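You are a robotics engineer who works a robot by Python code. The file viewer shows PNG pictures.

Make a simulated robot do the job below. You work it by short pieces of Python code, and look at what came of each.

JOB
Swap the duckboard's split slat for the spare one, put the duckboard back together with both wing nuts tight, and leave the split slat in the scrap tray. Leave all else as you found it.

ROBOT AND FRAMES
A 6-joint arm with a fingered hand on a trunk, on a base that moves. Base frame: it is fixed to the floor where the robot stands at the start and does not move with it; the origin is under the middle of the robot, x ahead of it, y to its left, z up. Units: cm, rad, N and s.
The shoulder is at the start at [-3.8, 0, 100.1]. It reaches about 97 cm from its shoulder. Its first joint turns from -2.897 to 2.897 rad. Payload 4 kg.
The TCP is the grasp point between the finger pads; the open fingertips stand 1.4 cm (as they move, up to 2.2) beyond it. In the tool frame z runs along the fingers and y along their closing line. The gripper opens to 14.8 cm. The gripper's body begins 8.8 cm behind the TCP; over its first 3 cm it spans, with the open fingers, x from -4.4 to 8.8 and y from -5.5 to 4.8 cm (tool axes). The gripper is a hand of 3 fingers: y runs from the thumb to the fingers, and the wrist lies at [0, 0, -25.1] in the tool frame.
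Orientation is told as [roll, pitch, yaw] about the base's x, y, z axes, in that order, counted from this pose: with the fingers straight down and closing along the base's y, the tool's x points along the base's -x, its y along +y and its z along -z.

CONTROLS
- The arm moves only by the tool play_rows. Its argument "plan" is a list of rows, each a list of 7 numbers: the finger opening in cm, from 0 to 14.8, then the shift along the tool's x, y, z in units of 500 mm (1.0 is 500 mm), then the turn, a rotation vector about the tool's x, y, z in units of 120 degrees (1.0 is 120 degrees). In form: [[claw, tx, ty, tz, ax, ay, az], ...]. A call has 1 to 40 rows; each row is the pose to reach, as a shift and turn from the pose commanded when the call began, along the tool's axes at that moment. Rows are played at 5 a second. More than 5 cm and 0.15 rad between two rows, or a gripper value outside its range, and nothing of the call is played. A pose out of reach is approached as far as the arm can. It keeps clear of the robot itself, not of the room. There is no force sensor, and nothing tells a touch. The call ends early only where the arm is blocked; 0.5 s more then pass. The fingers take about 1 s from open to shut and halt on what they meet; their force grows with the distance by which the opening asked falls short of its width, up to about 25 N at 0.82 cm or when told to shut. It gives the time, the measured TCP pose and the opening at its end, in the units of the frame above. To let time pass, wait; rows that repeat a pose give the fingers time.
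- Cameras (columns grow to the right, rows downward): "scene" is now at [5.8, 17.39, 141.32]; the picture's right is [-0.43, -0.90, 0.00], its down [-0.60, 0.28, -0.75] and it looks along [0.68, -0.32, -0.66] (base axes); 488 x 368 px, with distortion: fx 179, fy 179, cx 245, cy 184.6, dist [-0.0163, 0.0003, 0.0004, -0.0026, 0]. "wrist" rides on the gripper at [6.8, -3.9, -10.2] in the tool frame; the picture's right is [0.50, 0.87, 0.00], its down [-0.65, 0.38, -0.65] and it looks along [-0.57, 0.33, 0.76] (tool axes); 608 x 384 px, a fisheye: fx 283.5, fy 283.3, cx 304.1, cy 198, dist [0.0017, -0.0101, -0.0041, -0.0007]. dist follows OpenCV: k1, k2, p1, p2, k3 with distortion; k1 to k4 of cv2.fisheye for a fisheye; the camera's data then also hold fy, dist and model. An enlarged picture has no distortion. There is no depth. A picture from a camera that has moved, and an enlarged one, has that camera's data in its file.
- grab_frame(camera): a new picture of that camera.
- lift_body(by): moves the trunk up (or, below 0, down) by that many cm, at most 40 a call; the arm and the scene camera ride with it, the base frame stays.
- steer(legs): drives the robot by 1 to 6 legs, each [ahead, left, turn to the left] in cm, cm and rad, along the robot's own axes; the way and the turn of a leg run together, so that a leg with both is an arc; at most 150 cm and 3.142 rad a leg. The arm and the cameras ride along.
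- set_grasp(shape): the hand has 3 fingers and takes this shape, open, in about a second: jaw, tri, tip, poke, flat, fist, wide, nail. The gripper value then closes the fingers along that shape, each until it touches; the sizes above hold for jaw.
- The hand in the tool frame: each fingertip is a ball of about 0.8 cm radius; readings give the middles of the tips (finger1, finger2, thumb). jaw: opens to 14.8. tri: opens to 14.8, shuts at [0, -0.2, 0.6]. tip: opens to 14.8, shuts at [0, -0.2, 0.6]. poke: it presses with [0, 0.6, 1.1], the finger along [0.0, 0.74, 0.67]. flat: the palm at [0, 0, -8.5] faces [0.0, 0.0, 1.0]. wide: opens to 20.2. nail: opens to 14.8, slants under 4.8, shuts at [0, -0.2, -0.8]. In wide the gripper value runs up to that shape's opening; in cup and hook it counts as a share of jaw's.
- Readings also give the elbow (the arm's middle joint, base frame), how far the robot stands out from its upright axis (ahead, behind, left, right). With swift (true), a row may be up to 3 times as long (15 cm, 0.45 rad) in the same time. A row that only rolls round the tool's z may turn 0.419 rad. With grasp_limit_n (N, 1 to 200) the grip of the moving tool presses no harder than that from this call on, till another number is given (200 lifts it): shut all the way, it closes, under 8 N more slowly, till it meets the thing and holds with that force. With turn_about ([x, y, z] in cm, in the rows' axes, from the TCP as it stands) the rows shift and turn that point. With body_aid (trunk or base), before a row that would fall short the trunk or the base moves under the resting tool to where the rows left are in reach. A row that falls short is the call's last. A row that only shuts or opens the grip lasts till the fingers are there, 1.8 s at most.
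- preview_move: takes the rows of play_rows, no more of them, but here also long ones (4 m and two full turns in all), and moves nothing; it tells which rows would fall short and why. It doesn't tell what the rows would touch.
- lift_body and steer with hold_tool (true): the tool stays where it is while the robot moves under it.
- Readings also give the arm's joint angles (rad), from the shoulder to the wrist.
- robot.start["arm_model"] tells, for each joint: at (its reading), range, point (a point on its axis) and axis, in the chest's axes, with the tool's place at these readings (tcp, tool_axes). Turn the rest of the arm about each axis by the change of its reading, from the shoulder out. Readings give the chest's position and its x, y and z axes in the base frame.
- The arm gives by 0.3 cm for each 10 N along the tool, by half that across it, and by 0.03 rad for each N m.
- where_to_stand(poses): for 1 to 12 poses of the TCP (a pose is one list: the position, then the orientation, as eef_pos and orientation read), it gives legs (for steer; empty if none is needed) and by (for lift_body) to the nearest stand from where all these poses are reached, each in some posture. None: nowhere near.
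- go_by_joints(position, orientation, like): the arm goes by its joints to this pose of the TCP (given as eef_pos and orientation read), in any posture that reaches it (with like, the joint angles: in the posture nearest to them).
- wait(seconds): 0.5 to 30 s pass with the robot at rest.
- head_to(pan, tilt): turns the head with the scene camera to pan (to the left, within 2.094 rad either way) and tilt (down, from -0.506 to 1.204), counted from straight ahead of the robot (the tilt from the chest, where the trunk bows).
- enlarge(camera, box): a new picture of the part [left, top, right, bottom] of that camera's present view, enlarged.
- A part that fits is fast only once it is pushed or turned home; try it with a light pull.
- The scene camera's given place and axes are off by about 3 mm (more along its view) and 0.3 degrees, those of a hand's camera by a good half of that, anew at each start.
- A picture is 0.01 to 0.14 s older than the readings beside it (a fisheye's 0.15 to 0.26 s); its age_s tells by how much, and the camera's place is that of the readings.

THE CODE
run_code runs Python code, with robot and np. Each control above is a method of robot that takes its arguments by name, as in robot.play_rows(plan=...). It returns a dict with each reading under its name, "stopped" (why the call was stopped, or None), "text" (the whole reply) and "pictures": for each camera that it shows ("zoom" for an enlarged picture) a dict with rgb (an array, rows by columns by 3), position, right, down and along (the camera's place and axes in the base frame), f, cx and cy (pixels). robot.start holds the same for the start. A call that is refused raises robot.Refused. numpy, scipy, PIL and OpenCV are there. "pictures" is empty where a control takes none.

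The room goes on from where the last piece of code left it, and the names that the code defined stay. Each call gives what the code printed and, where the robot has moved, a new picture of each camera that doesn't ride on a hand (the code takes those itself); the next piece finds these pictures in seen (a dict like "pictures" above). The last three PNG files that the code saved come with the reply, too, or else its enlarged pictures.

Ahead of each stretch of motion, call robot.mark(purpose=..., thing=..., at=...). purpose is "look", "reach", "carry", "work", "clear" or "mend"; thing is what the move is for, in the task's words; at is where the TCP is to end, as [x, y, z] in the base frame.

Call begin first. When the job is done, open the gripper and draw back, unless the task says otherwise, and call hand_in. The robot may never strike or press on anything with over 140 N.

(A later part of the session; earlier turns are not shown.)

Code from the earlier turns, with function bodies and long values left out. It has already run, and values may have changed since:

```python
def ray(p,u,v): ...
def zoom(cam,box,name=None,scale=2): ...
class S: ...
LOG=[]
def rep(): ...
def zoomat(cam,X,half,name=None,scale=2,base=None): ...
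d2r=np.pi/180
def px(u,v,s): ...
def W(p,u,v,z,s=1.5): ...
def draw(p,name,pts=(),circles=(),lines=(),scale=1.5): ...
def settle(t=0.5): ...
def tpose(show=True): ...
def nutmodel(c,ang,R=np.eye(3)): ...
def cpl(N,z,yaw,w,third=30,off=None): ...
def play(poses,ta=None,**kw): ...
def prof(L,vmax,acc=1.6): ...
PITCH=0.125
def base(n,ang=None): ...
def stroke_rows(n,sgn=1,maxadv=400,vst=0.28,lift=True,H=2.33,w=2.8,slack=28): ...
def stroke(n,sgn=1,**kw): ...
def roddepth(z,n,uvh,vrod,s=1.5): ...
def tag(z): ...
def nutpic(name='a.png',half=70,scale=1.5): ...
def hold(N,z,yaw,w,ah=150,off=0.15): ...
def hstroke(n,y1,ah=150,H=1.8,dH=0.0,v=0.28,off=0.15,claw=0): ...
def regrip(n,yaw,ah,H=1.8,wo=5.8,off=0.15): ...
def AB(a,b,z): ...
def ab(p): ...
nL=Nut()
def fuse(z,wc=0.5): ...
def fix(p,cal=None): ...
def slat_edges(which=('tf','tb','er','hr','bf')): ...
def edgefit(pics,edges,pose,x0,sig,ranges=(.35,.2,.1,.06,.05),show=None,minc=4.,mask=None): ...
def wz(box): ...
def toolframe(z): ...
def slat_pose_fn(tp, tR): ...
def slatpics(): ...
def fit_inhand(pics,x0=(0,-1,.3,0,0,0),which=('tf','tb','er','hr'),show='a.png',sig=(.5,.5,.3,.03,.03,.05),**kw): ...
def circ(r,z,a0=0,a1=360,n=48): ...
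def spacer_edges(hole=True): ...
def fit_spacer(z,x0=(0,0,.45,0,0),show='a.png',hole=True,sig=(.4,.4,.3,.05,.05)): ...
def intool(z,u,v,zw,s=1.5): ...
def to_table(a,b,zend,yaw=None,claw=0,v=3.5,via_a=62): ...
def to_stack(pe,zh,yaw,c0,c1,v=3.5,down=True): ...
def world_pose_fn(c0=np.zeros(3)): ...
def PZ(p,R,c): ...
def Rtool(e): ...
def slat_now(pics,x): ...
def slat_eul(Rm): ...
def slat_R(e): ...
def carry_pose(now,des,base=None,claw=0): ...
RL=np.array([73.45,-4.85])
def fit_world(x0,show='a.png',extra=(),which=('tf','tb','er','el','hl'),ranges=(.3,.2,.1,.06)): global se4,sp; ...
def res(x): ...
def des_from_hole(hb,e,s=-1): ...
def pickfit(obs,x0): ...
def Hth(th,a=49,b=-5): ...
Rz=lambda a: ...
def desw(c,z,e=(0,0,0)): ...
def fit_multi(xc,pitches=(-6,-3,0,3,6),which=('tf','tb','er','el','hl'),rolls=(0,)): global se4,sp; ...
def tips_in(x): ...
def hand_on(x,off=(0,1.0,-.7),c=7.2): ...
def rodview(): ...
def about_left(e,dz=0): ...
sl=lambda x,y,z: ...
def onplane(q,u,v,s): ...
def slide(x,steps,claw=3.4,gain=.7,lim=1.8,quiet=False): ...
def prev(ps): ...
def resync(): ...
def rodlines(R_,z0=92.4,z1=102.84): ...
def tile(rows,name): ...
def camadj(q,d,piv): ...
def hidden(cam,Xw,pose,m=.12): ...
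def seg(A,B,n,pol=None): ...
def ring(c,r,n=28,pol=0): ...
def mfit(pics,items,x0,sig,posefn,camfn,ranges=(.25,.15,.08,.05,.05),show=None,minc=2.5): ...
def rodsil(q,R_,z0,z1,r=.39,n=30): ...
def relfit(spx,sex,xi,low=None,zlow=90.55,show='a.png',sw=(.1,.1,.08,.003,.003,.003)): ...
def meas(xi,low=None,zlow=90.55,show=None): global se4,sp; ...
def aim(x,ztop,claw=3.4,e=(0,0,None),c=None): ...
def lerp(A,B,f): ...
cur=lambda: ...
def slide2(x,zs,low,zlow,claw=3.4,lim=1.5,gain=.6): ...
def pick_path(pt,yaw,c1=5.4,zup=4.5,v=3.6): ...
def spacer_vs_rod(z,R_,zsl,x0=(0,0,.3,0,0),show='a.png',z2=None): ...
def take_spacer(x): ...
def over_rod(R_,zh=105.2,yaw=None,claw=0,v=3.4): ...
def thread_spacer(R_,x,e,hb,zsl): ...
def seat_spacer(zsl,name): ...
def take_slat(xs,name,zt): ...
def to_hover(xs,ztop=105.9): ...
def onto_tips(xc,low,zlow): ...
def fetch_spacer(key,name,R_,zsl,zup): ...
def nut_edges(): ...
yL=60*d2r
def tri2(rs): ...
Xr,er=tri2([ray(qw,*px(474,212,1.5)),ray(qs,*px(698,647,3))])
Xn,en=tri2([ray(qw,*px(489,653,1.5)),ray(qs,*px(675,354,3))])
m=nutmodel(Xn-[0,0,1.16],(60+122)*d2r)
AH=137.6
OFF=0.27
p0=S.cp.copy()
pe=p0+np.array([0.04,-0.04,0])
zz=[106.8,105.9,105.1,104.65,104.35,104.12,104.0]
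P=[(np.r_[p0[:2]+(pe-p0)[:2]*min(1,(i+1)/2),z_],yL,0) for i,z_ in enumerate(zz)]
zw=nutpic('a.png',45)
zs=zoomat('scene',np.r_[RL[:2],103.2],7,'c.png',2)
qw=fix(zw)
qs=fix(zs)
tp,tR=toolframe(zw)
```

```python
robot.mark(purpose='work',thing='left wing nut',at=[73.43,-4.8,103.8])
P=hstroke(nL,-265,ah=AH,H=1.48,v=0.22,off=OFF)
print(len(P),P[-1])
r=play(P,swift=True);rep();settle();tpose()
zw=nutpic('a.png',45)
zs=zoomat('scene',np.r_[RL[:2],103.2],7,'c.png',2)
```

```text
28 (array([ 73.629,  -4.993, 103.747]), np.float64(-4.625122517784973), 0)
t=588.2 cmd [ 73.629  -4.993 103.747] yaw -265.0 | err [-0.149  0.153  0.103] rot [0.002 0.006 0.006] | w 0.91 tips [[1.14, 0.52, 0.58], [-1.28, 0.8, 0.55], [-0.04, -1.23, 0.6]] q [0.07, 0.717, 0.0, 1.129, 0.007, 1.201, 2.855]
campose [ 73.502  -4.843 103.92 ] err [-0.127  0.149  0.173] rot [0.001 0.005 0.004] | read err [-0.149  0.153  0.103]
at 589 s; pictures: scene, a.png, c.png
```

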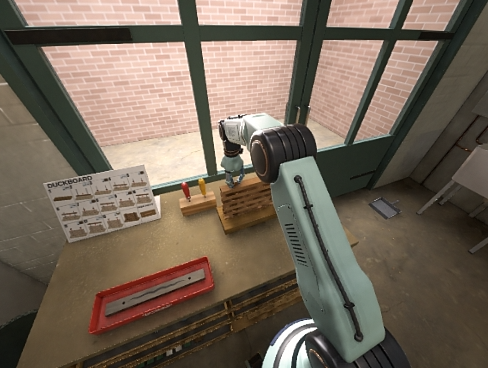

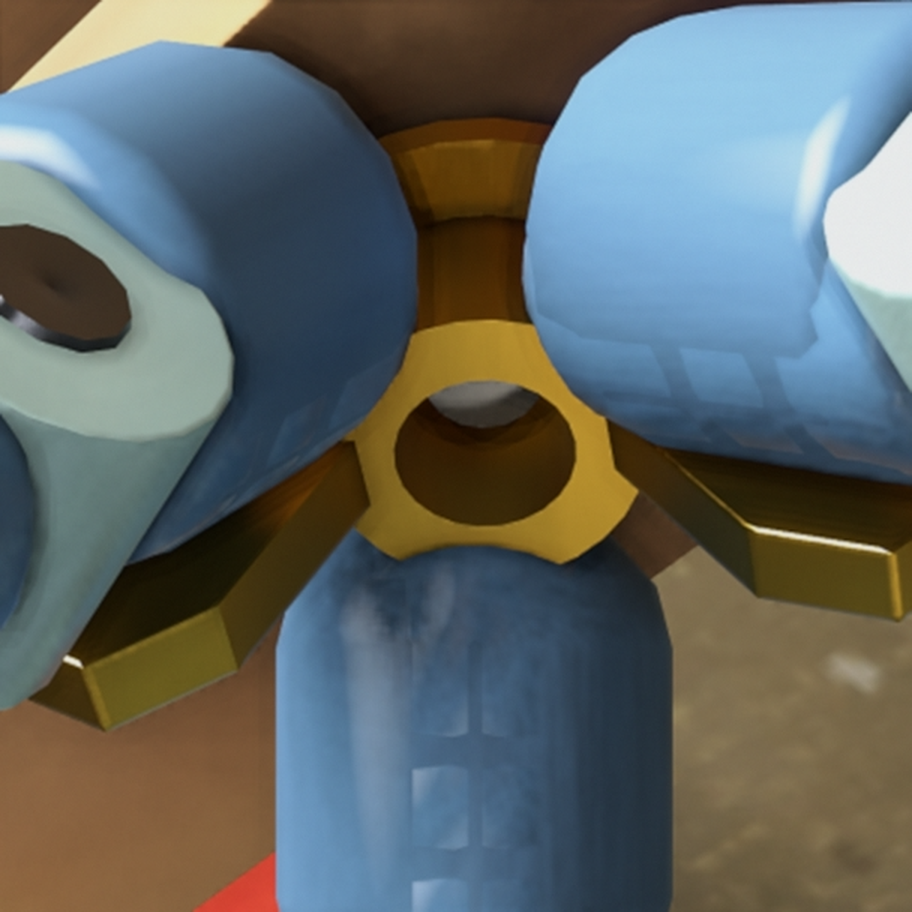

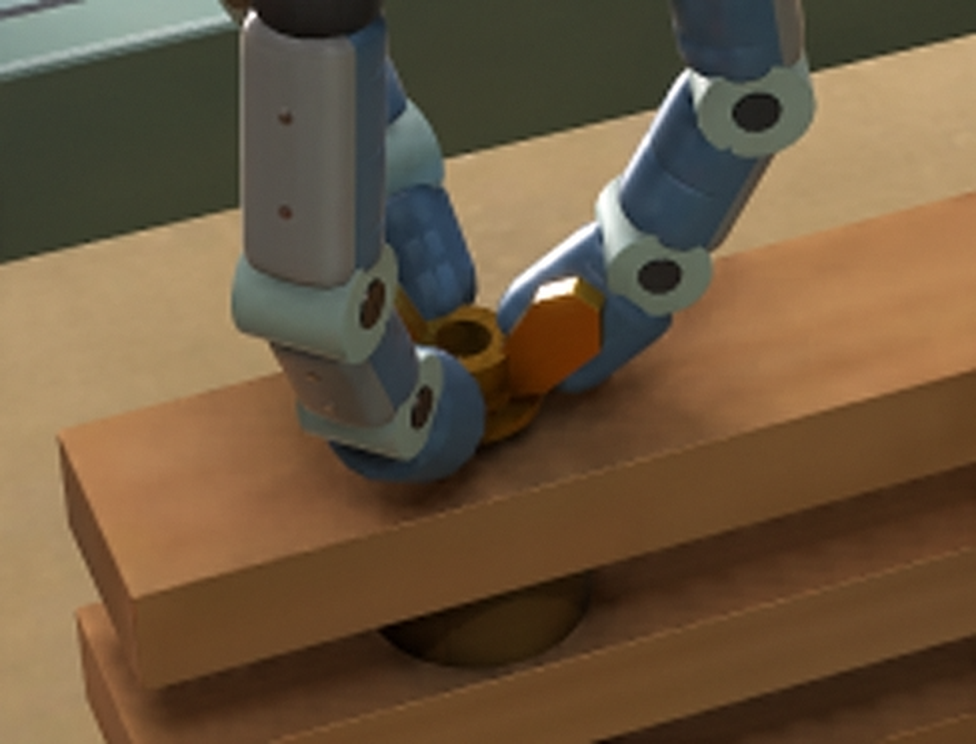

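```python
print(nL.ang,base(nL),roddepth(zw,nL,(486,452),427))
qw=fix(zw);qs=fix(zs)
Xn,e=tri2([ray(qw,*px(486,452,1.5)),ray(qs,*px(464,338,2))]);print(Xn,e)
zb=Xn[2]-1.16
A_=W(zw,106,728,zb+2.54);B_=W(zw,899,618,zb+2.54);print(A_,B_,np.degrees(np.arctan2(*(B_-A_)[[1,0]]))%180, nL.ang%180)
draw(zw,'a.png',**nutmodel(Xn-[0,0,1.16],np.arctan2(*(B_-A_)[[1,0]])))
```

```text
1117.0 102.26715277777778 (array([ 73.42 ,  -4.831, 103.427]), np.float64(0.6088739763872155))
[ 73.418  -4.828 103.422] [np.float64(0.00011237148908865716), np.float64(0.00011237148907721263)]
[ 74.534  -3.412 104.802] [ 72.023  -5.96  104.802] 45.420145146272006 37.0
at 589 s; pictures: a.png
```

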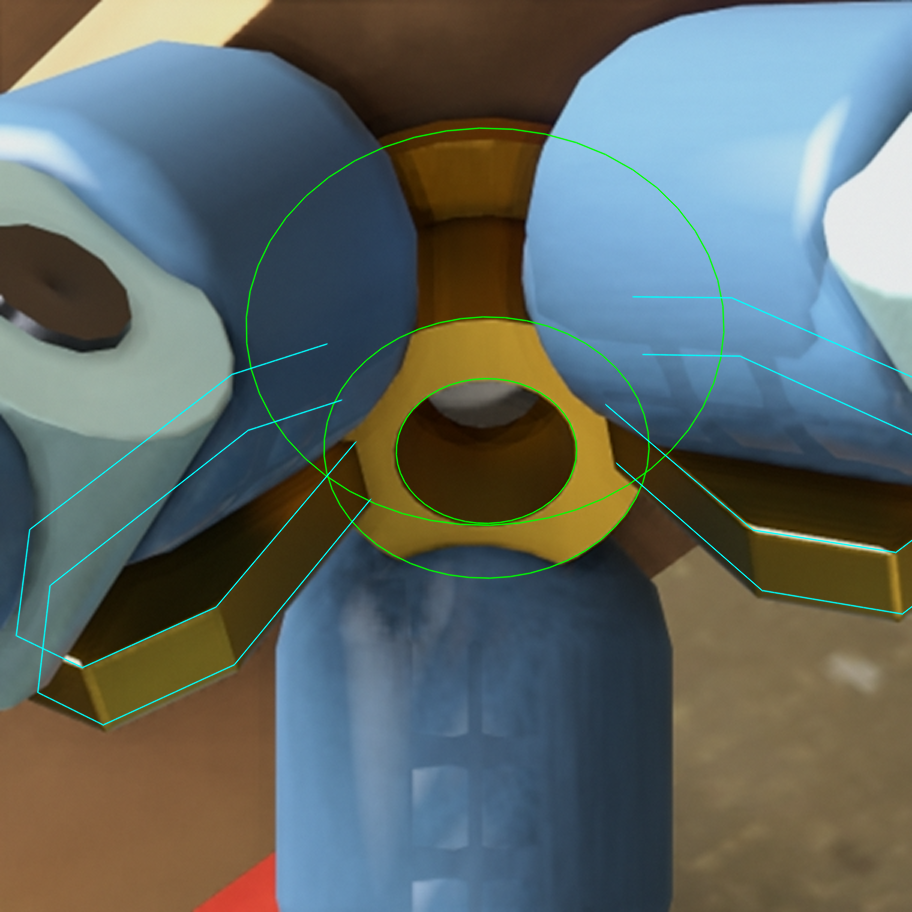

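```python
for e in LOG[:32]:
    print(e[0],np.round(e[1],2),round(e[2]/d2r,1),round(float(e[3]),2),'err',np.round(e[4]-e[1],2),'ori',np.round(e[5],3),'dyaw',round(((e[5][2]-e[2]+np.pi)%(2*np.pi)-np.pi)/d2r,2),e[6],e[7])
```

```text
11.7 [ 62.  -28.7 114. ] -103.0 8.0 err [-0.14  0.2  -0.17] ori [ 0.     0.002 -1.798] dyaw -0.02 7.92 [[4.13, 2.46, 0.64], [-4.08, 2.39, 0.61], [0.04, -4.81, 0.61]]
16.7 [ 70.  -28.2 108. ] -283.0 5.5 err [ 0.05  0.17 -0.08] ori [0.003 0.    1.344] dyaw 0.01 5.45 [[3.1, 1.74, 0.6], [-3.1, 1.78, 0.65], [-0.09, -3.61, 0.55]]
18.5 [ 69.   -28.39 103.55] -281.0 5.2 err [-0.21  0.1  -0.12] ori [0.003 0.    1.376] dyaw -0.16 5.06 [[2.92, 1.71, 0.54], [-2.82, 1.73, 0.6], [-0.04, -3.47, 0.62]]
20.9 [ 69.   -28.39 103.55] -281.0 0.0 err [-0.22  0.02  0.1 ] ori [0.002 0.    1.376] dyaw -0.16 0.82 [[0.99, 0.62, 0.72], [-1.09, 0.76, 0.66], [0.03, -1.26, 0.64]]
25.1 [ 69.   -28.39 103.5 ] -221.0 1.6 err [-0.17 -0.26  0.6 ] ori [-0.003  0.005  2.417] dyaw -0.52 1.45 [[0.34, 1.21, 0.36], [-1.22, 0.71, 0.62], [0.0, -1.12, 0.31]]
28.0 [ 69.05 -28.35 104.05] -181.0 2.4 err [-0.03  0.03 -0.02] ori [0.003 0.    3.125] dyaw 0.05 2.41 [[1.63, 0.98, 0.6], [-1.84, 0.95, 0.59], [0.05, -2.0, 0.68]]
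30.8 [ 70.13 -28.28 104.1 ] -145.0 2.8 err [-0.14  0.06 -0.01] ori [-0.003 -0.001 -2.533] dyaw -0.13 2.73 [[1.96, 1.15, 0.62], [-1.86, 1.15, 0.53], [0.05, -2.25, 0.61]]
32.8 [ 69.03 -28.38 103.35] -120.0 0.0 err [0.1  0.44 0.2 ] ori [-0.004 -0.001 -2.096] dyaw -0.09 2.46 [[1.24, 0.67, 0.32], [-1.32, 0.84, 0.44], [-0.09, -1.79, 0.34]]
37.2 [ 67.95 -28.57 104.15] 40.0 2.8 err [-0.05  0.1  -0.01] ori [0.001 0.002 0.697] dyaw -0.06 2.73 [[1.88, 1.04, 0.59], [-1.84, 1.08, 0.55], [-0.01, -2.22, 0.62]]
46.1 [ 69.81 -29.16 104.42] 45.0 2.8 err [-0.12  0.01 -0.12] ori [0.004 0.002 0.78 ] dyaw -0.31 2.75 [[1.88, 1.04, 0.59], [-1.95, 1.22, 0.62], [-0.01, -2.22, 0.62]]
55.0 [ 69.31 -27.32 104.53] 45.0 2.8 err [ 0.04  0.03 -0.18] ori [0.003 0.004 0.788] dyaw 0.15 2.84 [[1.71, 1.21, 0.65], [-1.95, 1.09, 0.58], [0.04, -2.19, 0.49]]
63.3 [ 67.97 -28.66 104.63] 45.0 2.8 err [-0.12  0.01  0.01] ori [0.004 0.004 0.782] dyaw -0.19 2.71 [[1.88, 1.11, 0.59], [-1.95, 1.09, 0.58], [0.03, -2.15, 0.59]]
72.3 [ 69.76 -29.15 104.74] 45.0 2.8 err [-0.07  0.05 -0.1 ] ori [0.002 0.001 0.786] dyaw 0.03 2.77 [[1.89, 1.2, 0.61], [-1.85, 1.23, 0.59], [0.04, -2.19, 0.68]]
80.7 [ 69.26 -27.31 104.84] 45.0 2.8 err [-0.08  0.18 -0.07] ori [-0.001  0.001  0.792] dyaw 0.38 2.78 [[1.86, 1.09, 0.57], [-1.92, 1.11, 0.54], [0.04, -2.19, 0.68]]
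86.8 [ 69.01 -28.52 104.31] -290.0 0.0 err [-0.02 -0.01  0.07] ori [-0.003 -0.003  1.227] dyaw 0.3 0.91 [[1.32, 0.73, 0.74], [-1.4, 0.82, 0.56], [0.03, -1.3, 0.71]]
93.0 [ 68.94 -28.51 104.51] 45.0 0.0 err [-0.03 -0.11 -0.03] ori [-0.003 -0.002  0.789] dyaw 0.21 0.82 [[1.23, 0.74, 0.61], [-1.29, 0.77, 0.58], [0.09, -1.13, 0.79]]
99.6 [ 69.02 -28.23 104.43] -255.0 0.0 err [-0.09  0.11 -0.13] ori [-0.001 -0.003  1.839] dyaw 0.37 1.18 [[1.4, 0.8, 0.62], [-1.21, 0.57, 0.73], [0.11, -1.55, 0.55]]
104.6 [ 69.12 -28.33 104.68] 45.0 0.0 err [-0.06 -0.02 -0.03] ori [ 0.    -0.005  0.791] dyaw 0.32 1.03 [[0.97, 0.72, 0.34], [-0.89, 0.34, 0.37], [0.02, -0.86, 0.45]]
107.8 [ 69.13 -28.37 104.1 ] 45.0 0.0 err [-0.11  0.11 -0.09] ori [ 0.001 -0.005  0.785] dyaw -0.02 1.25 [[1.53, 0.75, 0.7], [-1.24, 0.58, 0.72], [0.02, -1.56, 0.56]]
109.9 [ 69.13 -28.37 105.4 ] 45.0 0.0 err [ 0.04 -0.04  0.01] ori [ 0.001 -0.005  0.785] dyaw -0.02 1.18 [[1.26, 0.75, 0.59], [-1.21, 0.55, 0.57], [0.03, -1.26, 0.57]]
114.5 [ 51.26 -40.45  81.7 ] -85.0 0.0 err [ 0.19  0.04 -0.08] ori [ 0.001 -0.003 -1.482] dyaw 0.09 1.35 [[1.26, 0.75, 0.59], [-1.21, 0.55, 0.57], [-0.13, -1.35, 0.58]]
115.6 [ 51.26 -40.45  80.1 ] -85.0 0.0 err [ 0.01  0.   -0.  ] ori [ 0.001 -0.002 -1.479] dyaw 0.26 1.35 [[1.26, 0.75, 0.59], [-1.21, 0.55, 0.57], [-0.13, -1.35, 0.58]]
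117.6 [ 51.26 -40.45  79.95] -85.0 3.6 err [ 0.    0.03 -0.08] ori [ 0.001 -0.002 -1.479] dyaw 0.26 3.68 [[2.32, 1.25, 0.61], [-2.12, 1.21, 0.6], [-0.04, -2.57, 0.64]]
123.8 [ 72.93  -3.92 107.2 ] -266.0 2.8 err [-0.09  0.12 -0.18] ori [-0.001 -0.001  1.644] dyaw 0.19 2.84 [[1.94, 1.06, 0.55], [-1.93, 1.1, 0.54], [0.02, -2.16, 0.59]]
127.6 [ 72.39  -4.98 104.2 ] -196.0 2.8 err [-0.12 -0.03 -0.18] ori [0.002 0.001 2.865] dyaw 0.15 2.9 [[2.04, 1.08, 0.62], [-1.93, 1.1, 0.54], [0.05, -2.15, 0.61]]
132.2 [ 73.34  -3.62 104.32] 66.0 2.8 err [-0.11 -0.05 -0.19] ori [-0.004 -0.002  1.157] dyaw 0.29 2.85 [[1.79, 1.13, 0.59], [-1.93, 1.1, 0.54], [-0.07, -2.15, 0.57]]
140.6 [ 72.57  -5.36 104.45] 66.0 2.8 err [-0.11 -0.03 -0.25] ori [ 0.004 -0.003  1.153] dyaw 0.06 2.89 [[2.0, 1.15, 0.64], [-1.93, 1.1, 0.54], [-0.06, -2.18, 0.47]]
149.1 [ 74.46  -5.16 104.56] 66.0 2.8 err [-0.08 -0.02  0.02] ori [-0.002  0.002  1.157] dyaw 0.29 2.9 [[1.86, 1.16, 0.57], [-1.98, 1.12, 0.63], [0.02, -2.3, 0.58]]
157.6 [ 73.34  -3.62 104.66] 66.0 2.8 err [-0.1   0.01 -0.12] ori [-0.001 -0.004  1.158] dyaw 0.35 2.66 [[1.66, 0.99, 0.45], [-1.7, 0.99, 0.58], [-0.08, -2.23, 0.65]]
162.6 [ 73.34  -4.59 104.11] -89.0 0.0 err [-0.03  0.14 -0.16] ori [-0.002 -0.001 -1.549] dyaw 0.25 1.2 [[1.07, 0.56, 0.6], [-1.38, 0.82, 0.59], [-0.02, -1.41, 0.62]]
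166.4 [ 73.42  -4.87 104.66] 60.0 0.0 err [-0.04  0.07 -0.04] ori [ 0.003 -0.002  1.047] dyaw -0.01 1.26 [[1.07, 0.56, 0.6], [-1.29, 0.88, 0.62], [0.0, -1.3, 0.44]]
171.0 [60.74  8.64 79.88] -55.0 0.0 err [ 0.03 -0.03 -0.01] ori [-0.002 -0.004 -0.958] dyaw 0.11 1.18 [[1.12, 0.57, 0.5], [-1.29, 0.88, 0.62], [-0.03, -1.27, 0.63]]
at 589 s; pictures: none, as the robot has not moved
```

```python
nL.ang=1125.4;nL.ang0=60.;nL.N=np.array([73.44,-4.83]);print(base(nL))
def first_stroke(n,**kw):
    c0,y0,w0=S.cp.copy(),S.yaw,S.claw
    pre=[(c0+[0,0,.1],y0,3.2),(np.r_[n.N,c0[2]+1.3],y0,3.0)]
    S.cp=pre[-1][0].copy();S.a3=None
    P,a3,a=stroke_rows(n,-1,**kw)
    S.cp=c0
    return pre+P,a3,a
def playsplit(P,**kw):
    if len(P)>40:
        zz=[p[0][2] for p in P];i=max(j for j in range(len(P)) if zz[j]>=max(zz)-1e-6)+1
        r=play(P[:i],swift=True,**kw)
        if not r['stopped']: r=play(P[i:],swift=True)
    else: r=play(P,swift=True,**kw)
    return r
P,a3,a=first_stroke(nL,vst=.305)
print(len(P),a3,a)
for e in P: print(np.round(e[0],2),round(e[1]/d2r),e[2])
```

```text
102.27993055555555
40 30 846.0
[ 73.63  -4.99 103.85] -265 3.2
[ 73.44  -4.83 105.05] -265 3.0
[ 73.42  -4.83 105.95] -260 2.8
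[ 73.37  -4.84 106.86] -245 2.8
[ 73.29  -4.85 107.13] -223 2.8
[ 73.21  -4.86 107.13] -201 2.8
[ 73.13  -4.88 107.13] -179 2.8
[ 73.05  -4.89 107.13] -157 2.8
[ 72.97  -4.9  107.13] -135 2.8
[ 72.9   -4.91 107.13] -113 2.8
[ 72.82  -4.92 107.13] -91 2.8
[ 72.74  -4.93 107.13] -69 2.8
[ 72.66  -4.95 107.13] -47 2.8
[ 72.58  -4.96 107.13] -25 2.8
[ 72.5   -4.97 107.13] -3 2.8
[ 72.42  -4.98 107.13] 18 2.8
[ 72.37  -4.99 107.13] 33 2.8
[ 72.35  -4.99 107.13] 38 2.8
[ 72.35  -4.97 105.91] 37 2.8
[ 72.34  -4.91 104.81] 34 2.8
[ 72.34  -4.83 104.61] 30 2.8
[ 72.37  -4.59 104.61] 18 2.8
[ 72.48  -4.29 104.61] 1 2.8
[ 72.68  -4.04 104.6 ] -16 2.8
[ 72.94  -3.85 104.59] -33 2.8
[ 73.25  -3.75 104.59] -50 2.8
[ 73.57  -3.74 104.58] -67 2.8
[ 73.88  -3.82 104.58] -84 2.8
[ 74.15  -3.99 104.57] -100 2.8
[ 74.37  -4.24 104.57] -117 2.8
[ 74.5   -4.53 104.56] -134 2.8
[ 74.54  -4.85 104.55] -151 2.8
[ 74.49  -5.17 104.55] -168 2.8
[ 74.34  -5.46 104.54] -185 2.8
[ 74.12  -5.69 104.54] -202 2.8
[ 73.84  -5.85 104.53] -218 2.8
[ 73.53  -5.93 104.52] -235 2.8
[ 73.21  -5.91 104.52] -252 2.8
[ 72.98  -5.83 104.51] -265 2.8
[ 72.91  -5.79 104.51] -269 2.8
at 589 s; pictures: none, as the robot has not moved
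```

```python
robot.mark(purpose='work',thing='left wing nut',at=[73.44,-4.83,104.3])
r=playsplit(P,grasp_limit_n=200);S.a3=a3;nL.ang=a;rep();settle()
def look(n,R_,half=62):
    global zw,zs
    zw=nutpic('a.png',half)
    m=nutmodel(np.r_[n.N,base(n)],n.ang*d2r)
    draw(zw,'b.png',**m)
    zs=zoomat('scene',np.r_[R_[:2],103.2],7,'c.png',2)
look(nL,RL)
```

```text
t=597.9 cmd [ 72.907  -5.792 104.513] yaw -269.0 | err [-0.067  0.202 -0.093] rot [-0.001  0.004 -0.002] | w 2.71 tips [[1.73, 1.03, 0.56], [-1.72, 1.04, 0.53], [0.03, -2.18, 0.6]] q [0.084, 0.693, 0.0, 1.159, 0.007, 1.194, 2.916]
at 598 s; pictures: scene, a.png, b.png, c.png
```

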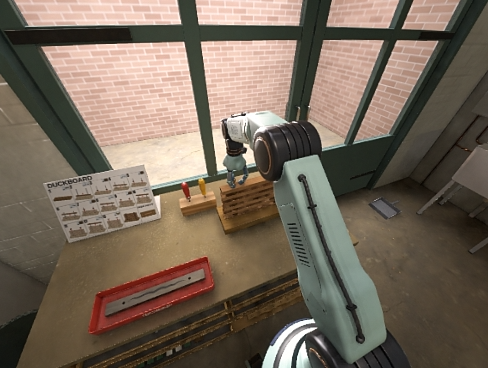

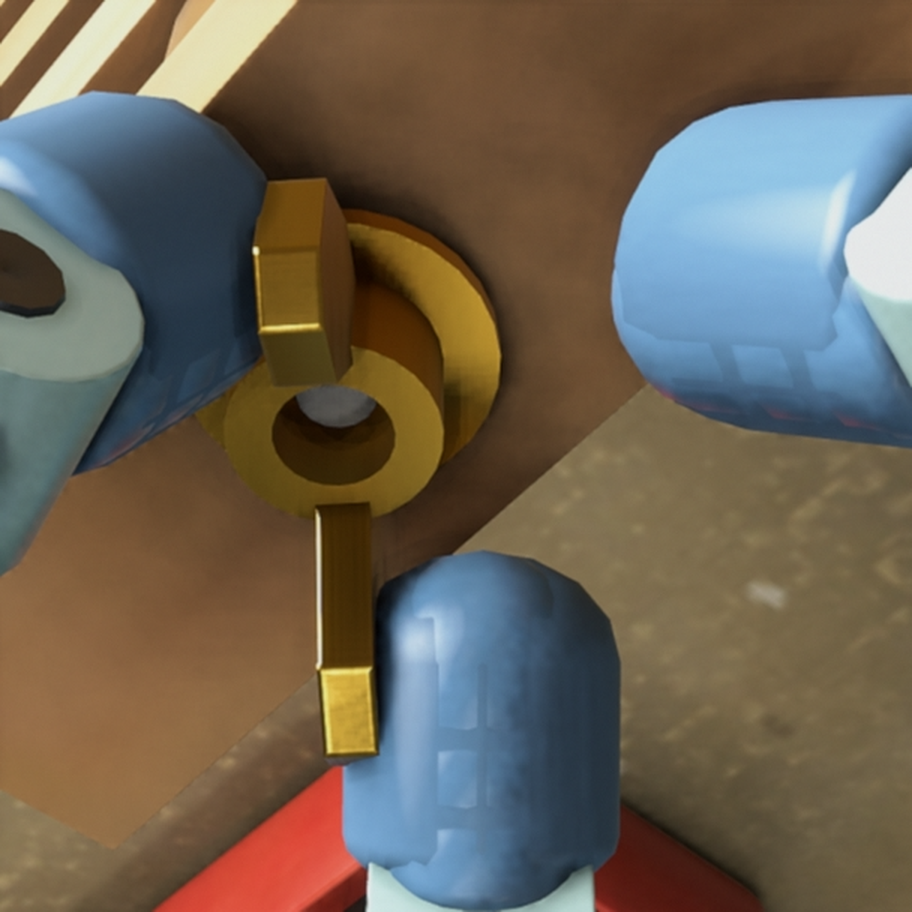

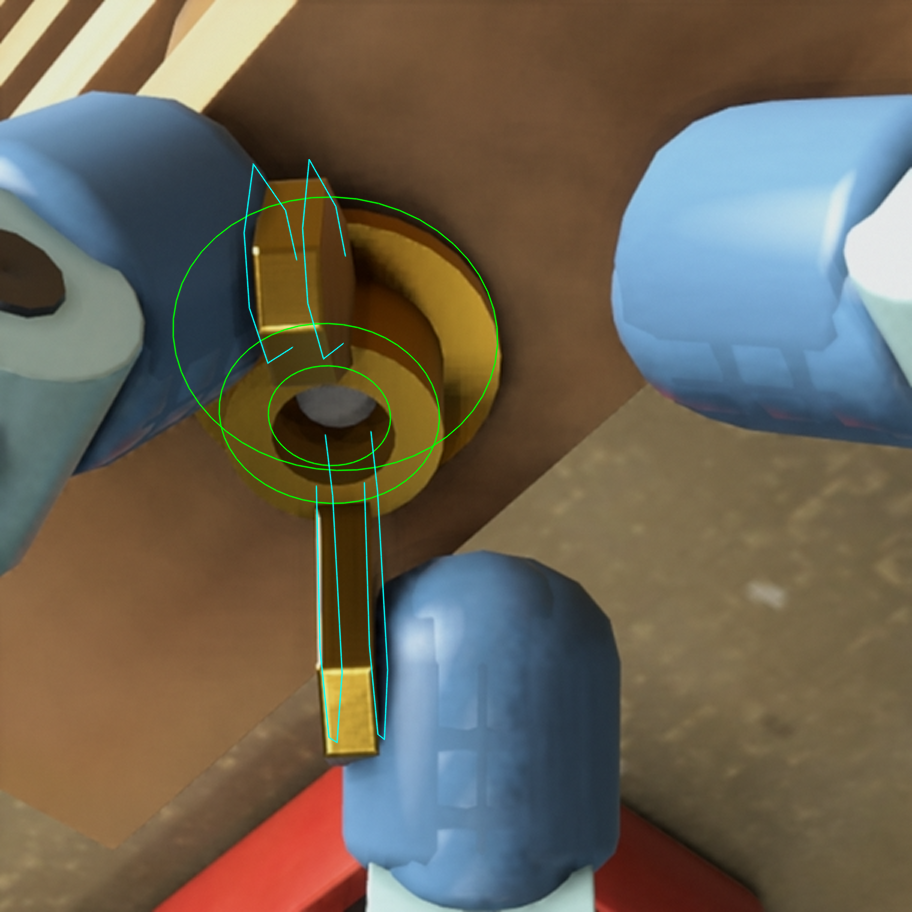

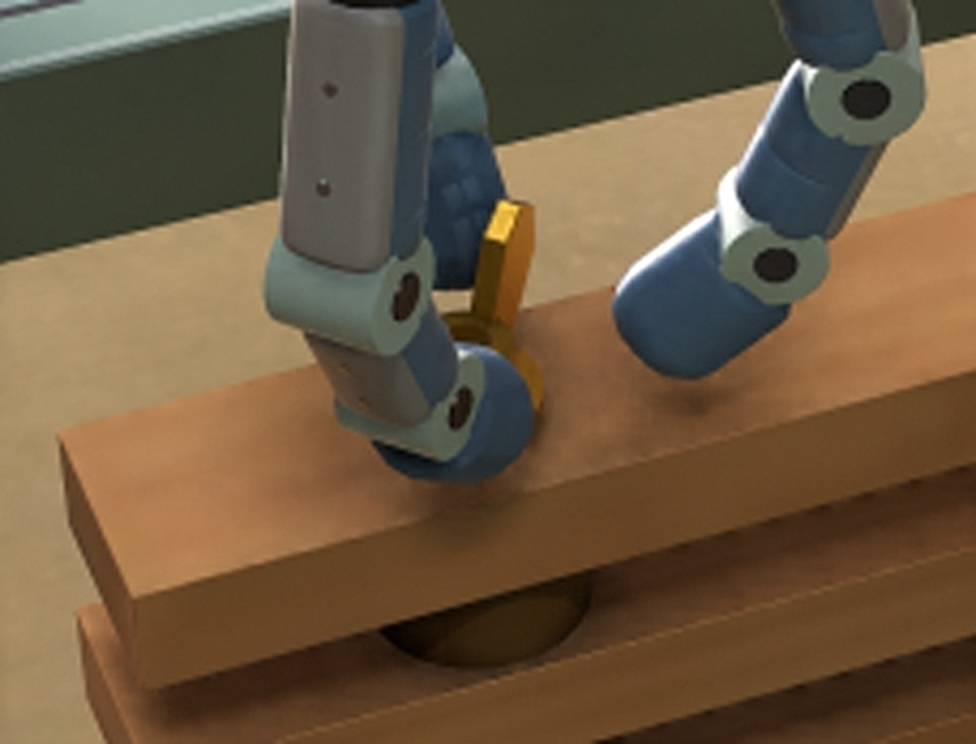

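```python
print(nL.ang,base(nL),roddepth(zw,nL,(334,435),427))
tpose();print(toolframe(zw)[0])
```

```text
846.0 102.18291666666666 (array([ 73.331,  -4.704, 103.343]), np.float64(0.5085036171647772))
campose [ 72.673  -5.469 104.501] err [-0.234  0.323 -0.012] rot [0.    0.005 0.003] | read err [-0.067  0.222 -0.083]
[ 72.79   -5.63  104.507]
at 598 s; pictures: none, as the robot has not moved
```

```python
nL.N=np.array([73.44,-4.81])
r=stroke(nL,-1,vst=.305)
if not r['stopped']: r=stroke(nL,-1,vst=.305)
settle();look(nL,RL)
```

```text
rows 40 third 150 nut angle 546.0 turns 1.35
t=606.8 cmd [ 72.873  -3.867 104.409] yaw -269.0 | err [-0.033  0.057 -0.059] rot [-0.001  0.003 -0.003] | w 2.8 tips [[1.89, 1.12, 0.58], [-1.92, 1.09, 0.61], [0.03, -2.18, 0.6]] q [0.054, 0.681, 0.0, 1.182, 0.003, 1.182, 2.95]
rows 40 third 270 nut angle 246.0 turns 0.52
t=615.0 cmd [ 74.54   -4.791 104.305] yaw -269.0 | err [-0.08   0.141 -0.115] rot [0.004 0.001 0.003] | w 2.78 tips [[1.89, 1.12, 0.58], [-1.92, 1.09, 0.61], [0.03, -2.18, 0.6]] q [0.066, 0.744, 0.0, 1.066, 0.012, 1.236, 2.929]
at 616 s; pictures: scene, a.png, b.png, c.png
```

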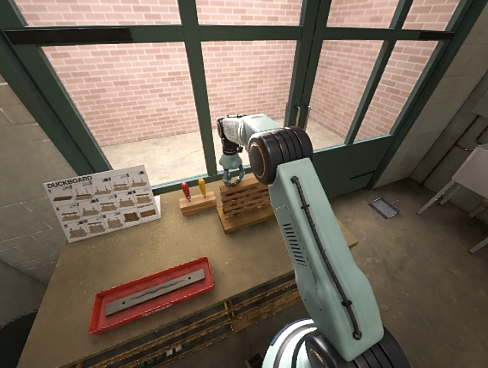

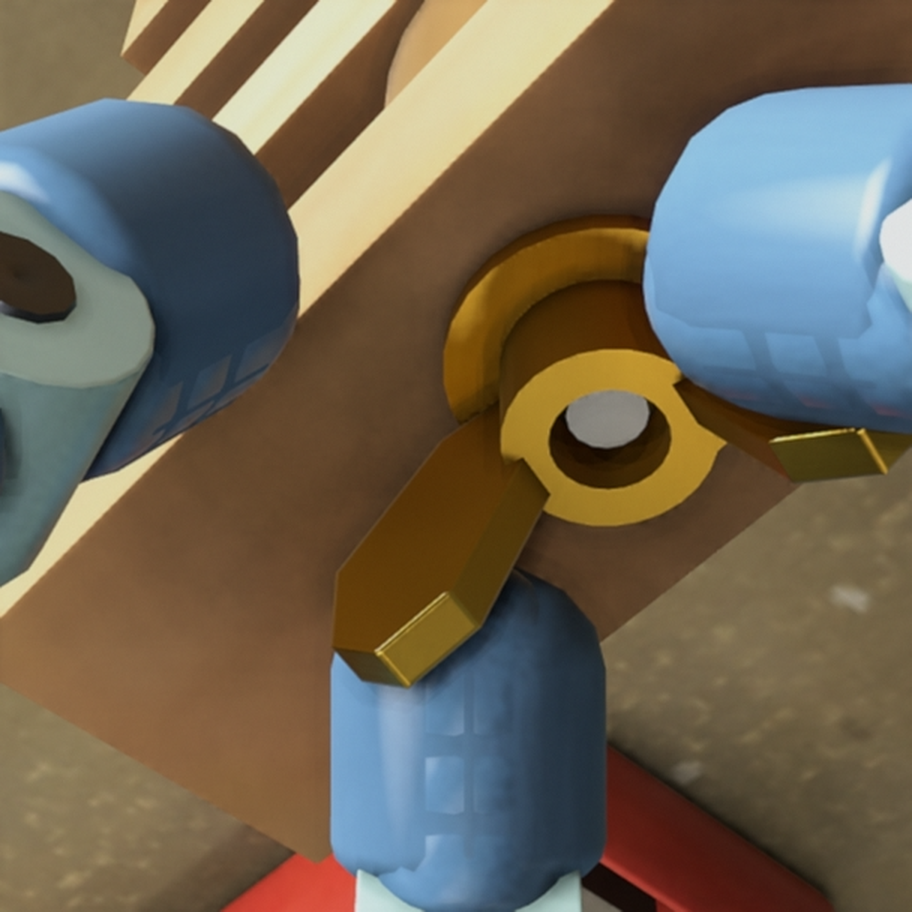

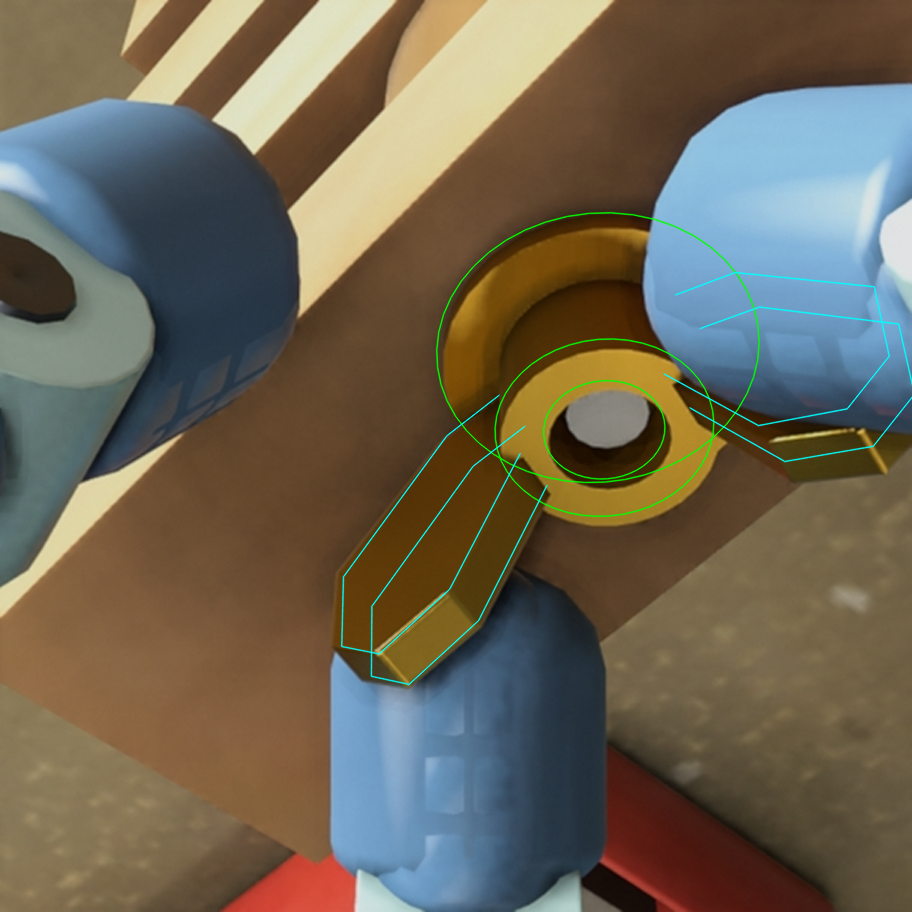

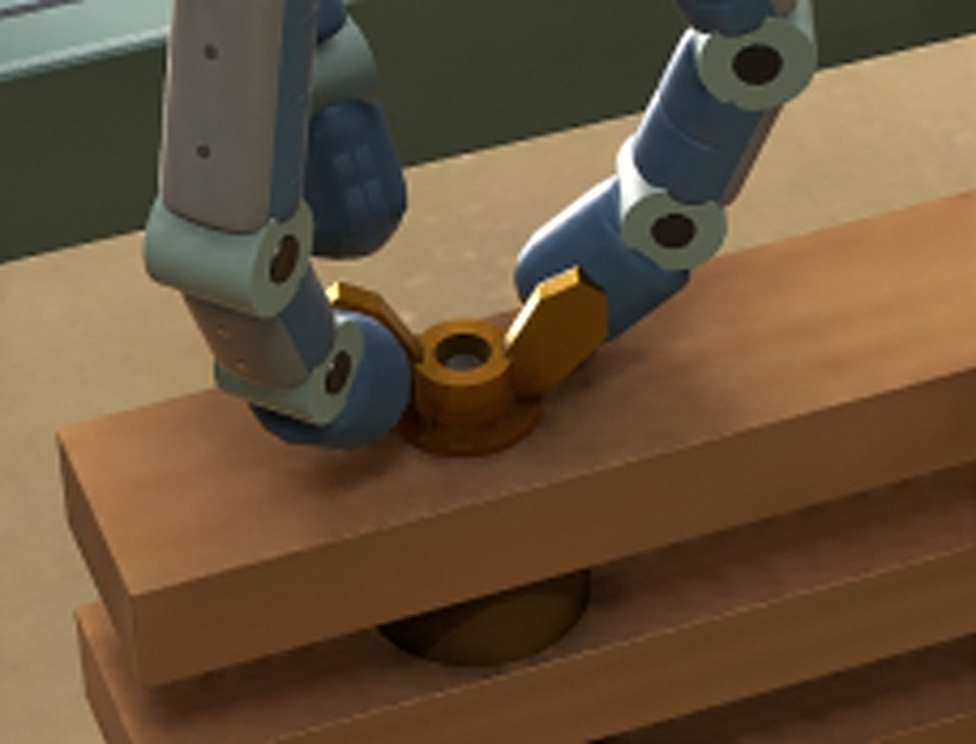

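```python
print(nL.ang,base(nL),roddepth(zw,nL,(610,439),448))
zb=base(nL)
A_=W(zw,409,685,zb+2.54);B_=W(zw,886,473,zb+2.54);print(A_,B_,np.degrees(np.arctan2(*(B_-A_)[[1,0]]))%180, nL.ang%180)
qw=fix(zw);qs=fix(zs)
print(tri2([ray(qw,*px(610,439,1.5)),ray(qs,*px(463,350,2))]))
z2=tag(zoom('wrist',[304+5,178-20,304+35,178+10],'a.png',1.5));z2['cam']='wrist'
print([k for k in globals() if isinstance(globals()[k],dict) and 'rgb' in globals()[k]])
```

```text
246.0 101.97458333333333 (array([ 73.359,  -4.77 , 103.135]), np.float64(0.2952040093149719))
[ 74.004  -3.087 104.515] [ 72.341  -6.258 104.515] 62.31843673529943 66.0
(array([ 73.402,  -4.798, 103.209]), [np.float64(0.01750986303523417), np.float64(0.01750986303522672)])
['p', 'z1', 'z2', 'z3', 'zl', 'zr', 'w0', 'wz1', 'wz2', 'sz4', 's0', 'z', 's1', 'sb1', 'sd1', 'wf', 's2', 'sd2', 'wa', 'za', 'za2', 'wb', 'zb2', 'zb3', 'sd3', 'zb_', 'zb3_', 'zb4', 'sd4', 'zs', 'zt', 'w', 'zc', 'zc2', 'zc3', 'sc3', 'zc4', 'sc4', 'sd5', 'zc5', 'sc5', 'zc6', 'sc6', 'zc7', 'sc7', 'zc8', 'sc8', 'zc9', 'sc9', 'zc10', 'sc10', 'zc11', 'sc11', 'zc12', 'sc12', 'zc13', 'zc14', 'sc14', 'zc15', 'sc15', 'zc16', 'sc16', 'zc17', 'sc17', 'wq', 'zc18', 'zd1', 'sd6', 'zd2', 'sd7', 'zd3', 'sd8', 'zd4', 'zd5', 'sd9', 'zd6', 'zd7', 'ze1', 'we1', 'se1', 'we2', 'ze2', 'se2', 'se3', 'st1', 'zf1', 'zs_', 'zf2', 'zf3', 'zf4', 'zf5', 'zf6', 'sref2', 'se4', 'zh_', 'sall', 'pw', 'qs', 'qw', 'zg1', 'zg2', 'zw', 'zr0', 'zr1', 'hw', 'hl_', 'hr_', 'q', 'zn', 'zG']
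at 616 s; pictures: a.png
```

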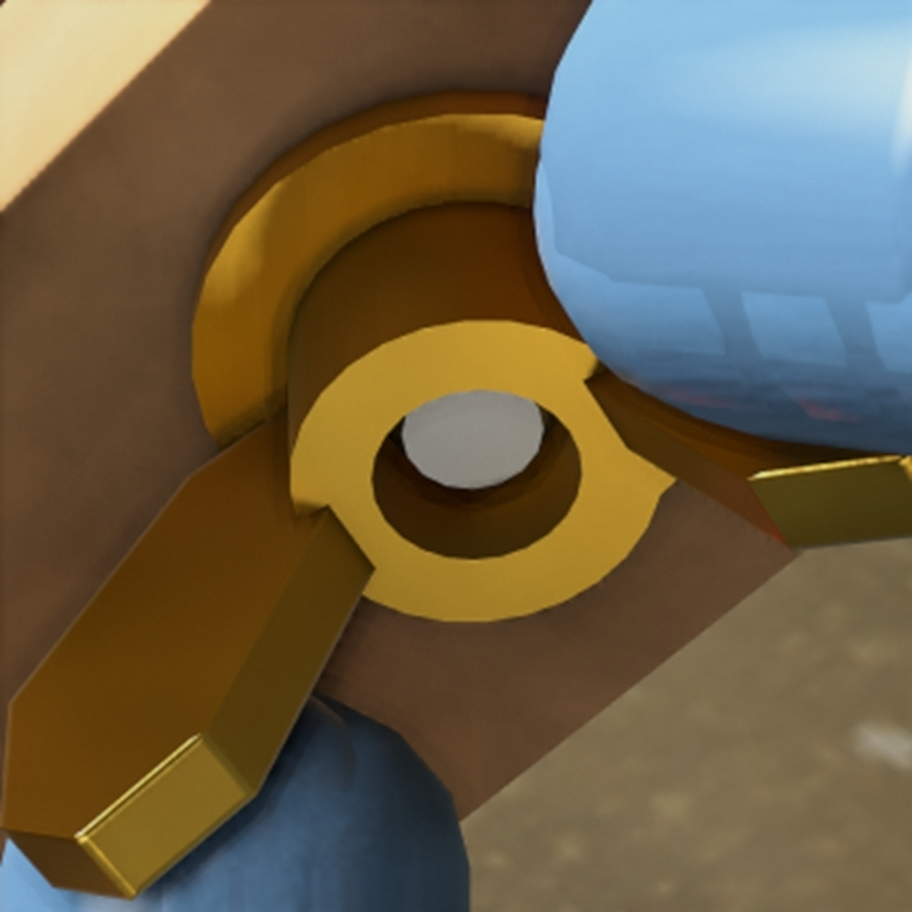

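```python
def final_rows(n,adv,slow=55,H=2.3,w=2.8,vs=7.,vf=17.):
    P,a3,a=stroke_rows(n,-1,maxadv=adv,H=H,w=w)
    zz=[p[0][2] for p in P];i=max(j for j in range(len(P)) if zz[j]>=max(zz)-1e-6)+3
    y=P[i-1][1]/d2r;ye=P[-1][1]/d2r;yc=ye+(n.ang-a);Q=P[:i];v=0
    while y>ye+1e-6:
        rem=y-ye;v=min(v+8.5,vf,max(vs,vs+(rem-slow)*.3),max(2.5,rem*.6));y=max(ye,y-v)
        Q.append(cpl(n.N,base(n,n.ang+min(0,y-yc))+H,y*d2r,w,a3))
    return Q,a3,a
def more(n,dy,vs=5.,H=2.3,w=2.8):
    y0=S.yaw/d2r;P=[cpl(n.N,S.cp[2],(y0-f*dy)*d2r,w,S.a3) for f in prof(dy,vs,1.4)];return P
nL.ang=242.3;nL.ang0=70.
P,a3,a=final_rows(nL,163);print(len(P),a3,a,[round(e[1]/d2r) for e in P])
r=playsplit(P);S.a3=a3;nL.ang=a;rep();settle();rep();look(nL,RL)
```

```text
37 30 79.30000000000001 [-264, -249, -227, -205, -184, -162, -140, -118, -96, -74, -52, -30, -8, 14, 35, 50, 55, 54, 51, 43, 26, 9, -8, -25, -42, -59, -73, -82, -89, -96, -103, -110, -117, -124, -131, -134, -136]
t=623.4 cmd [ 74.506  -4.538 104.213] yaw -135.7 | err [-0.106  0.098 -0.113] rot [-0.003  0.003  0.001] | w 2.76 tips [[1.89, 1.12, 0.58], [-1.92, 1.24, 0.61], [0.03, -2.18, 0.6]] q [0.059, 0.738, 0.0, 1.08, 0.002, 1.223, 0.614]
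t=623.9 cmd [ 74.506  -4.538 104.213] yaw -135.7 | err [-0.106  0.118 -0.103] rot [-0.003  0.003  0.003] | w 2.73 tips [[1.89, 1.12, 0.58], [-1.92, 1.24, 0.61], [0.03, -2.18, 0.6]] q [0.059, 0.738, 0.0, 1.08, 0.002, 1.225, 0.614]
at 624 s; pictures: scene, a.png, b.png, c.png
```

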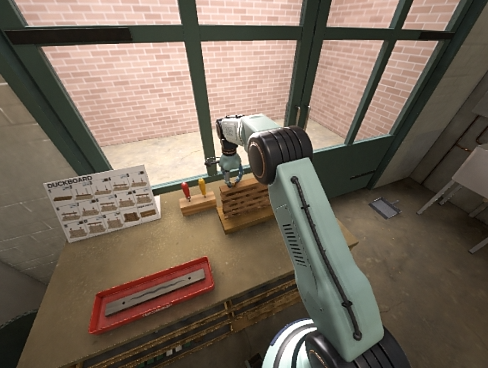

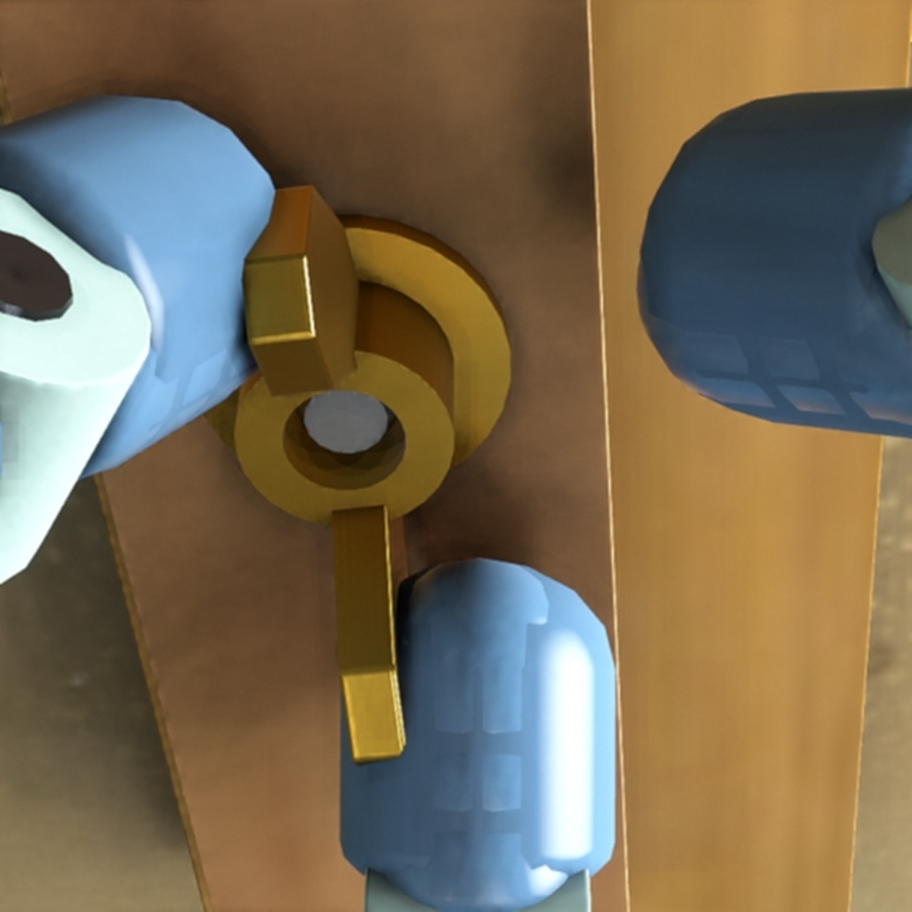

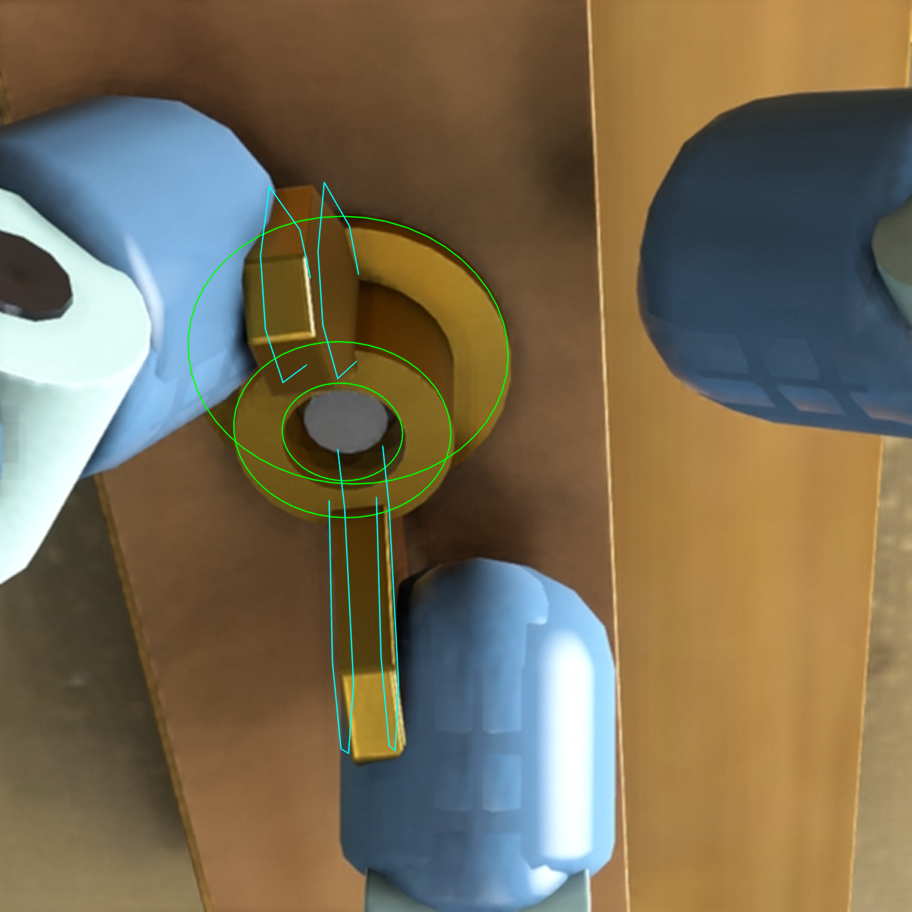

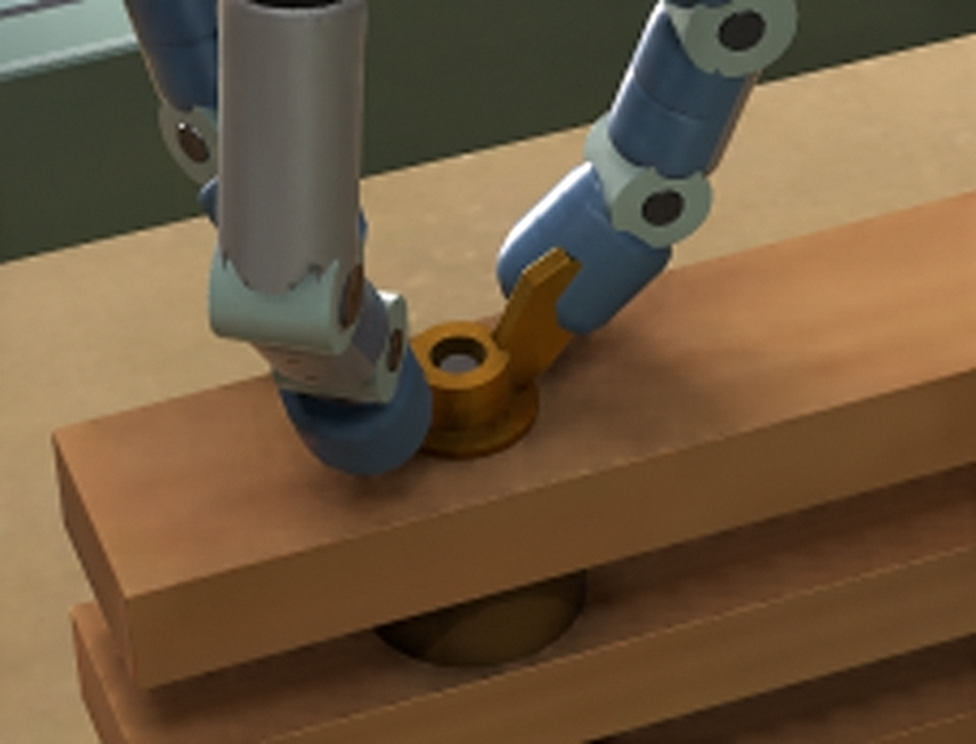

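```python
print(nL.ang,base(nL),roddepth(zw,nL,(345,439),453))
def wingang(z,n,u1,u2,h=2.54):
    A_=W(z,*u1,base(n)+h);B_=W(z,*u2,base(n)+h);return np.degrees(np.arctan2(*(B_-A_)[[1,0]]))%180,(A_+B_)/2,np.linalg.norm(A_-B_)
print(wingang(zw,nL,(283,340),(378,756)))
tpose()
```

```text
79.30000000000001 101.91322916666667 (array([ 73.443,  -4.872, 103.073]), np.float64(0.23375911397533855))
(np.float64(81.89566952718491), array([ 73.427,  -4.903, 104.453]), np.float64(3.6163960151533017))
campose [ 74.4    -4.487 104.432] err [-0.106  0.052  0.219] rot [-0.005  0.003  0.004] | read err [-0.106  0.118 -0.103]
at 624 s; pictures: none, as the robot has not moved
```

```python
nL.N=np.array([73.45,-4.84])
r=play(more(nL,15));rep();settle();rep();nL.ang-=15;look(nL,RL);tpose()
```

```text
t=625.4 cmd [ 74.55   -4.853 104.213] yaw -150.7 | err [-0.18   0.123 -0.073] rot [-0.002  0.005  0.007] | w 2.77 tips [[1.89, 1.12, 0.58], [-1.94, 1.08, 0.66], [0.0, -2.32, 0.59]] q [0.065, 0.744, 0.0, 1.068, 0.005, 1.234, 0.862]
t=625.9 cmd [ 74.55   -4.853 104.213] yaw -150.7 | err [-0.18   0.153 -0.073] rot [-0.002  0.005  0.009] | w 2.73 tips [[1.89, 1.12, 0.58], [-1.94, 1.08, 0.66], [0.0, -2.18, 0.61]] q [0.065, 0.744, 0.0, 1.068, 0.005, 1.234, 0.862]
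campose [ 74.409  -4.702 104.136] err [-0.141  0.152 -0.078] rot [-0.     0.006  0.01 ] | read err [-0.18   0.153 -0.073]
at 626 s; pictures: scene, a.png, b.png, c.png
```

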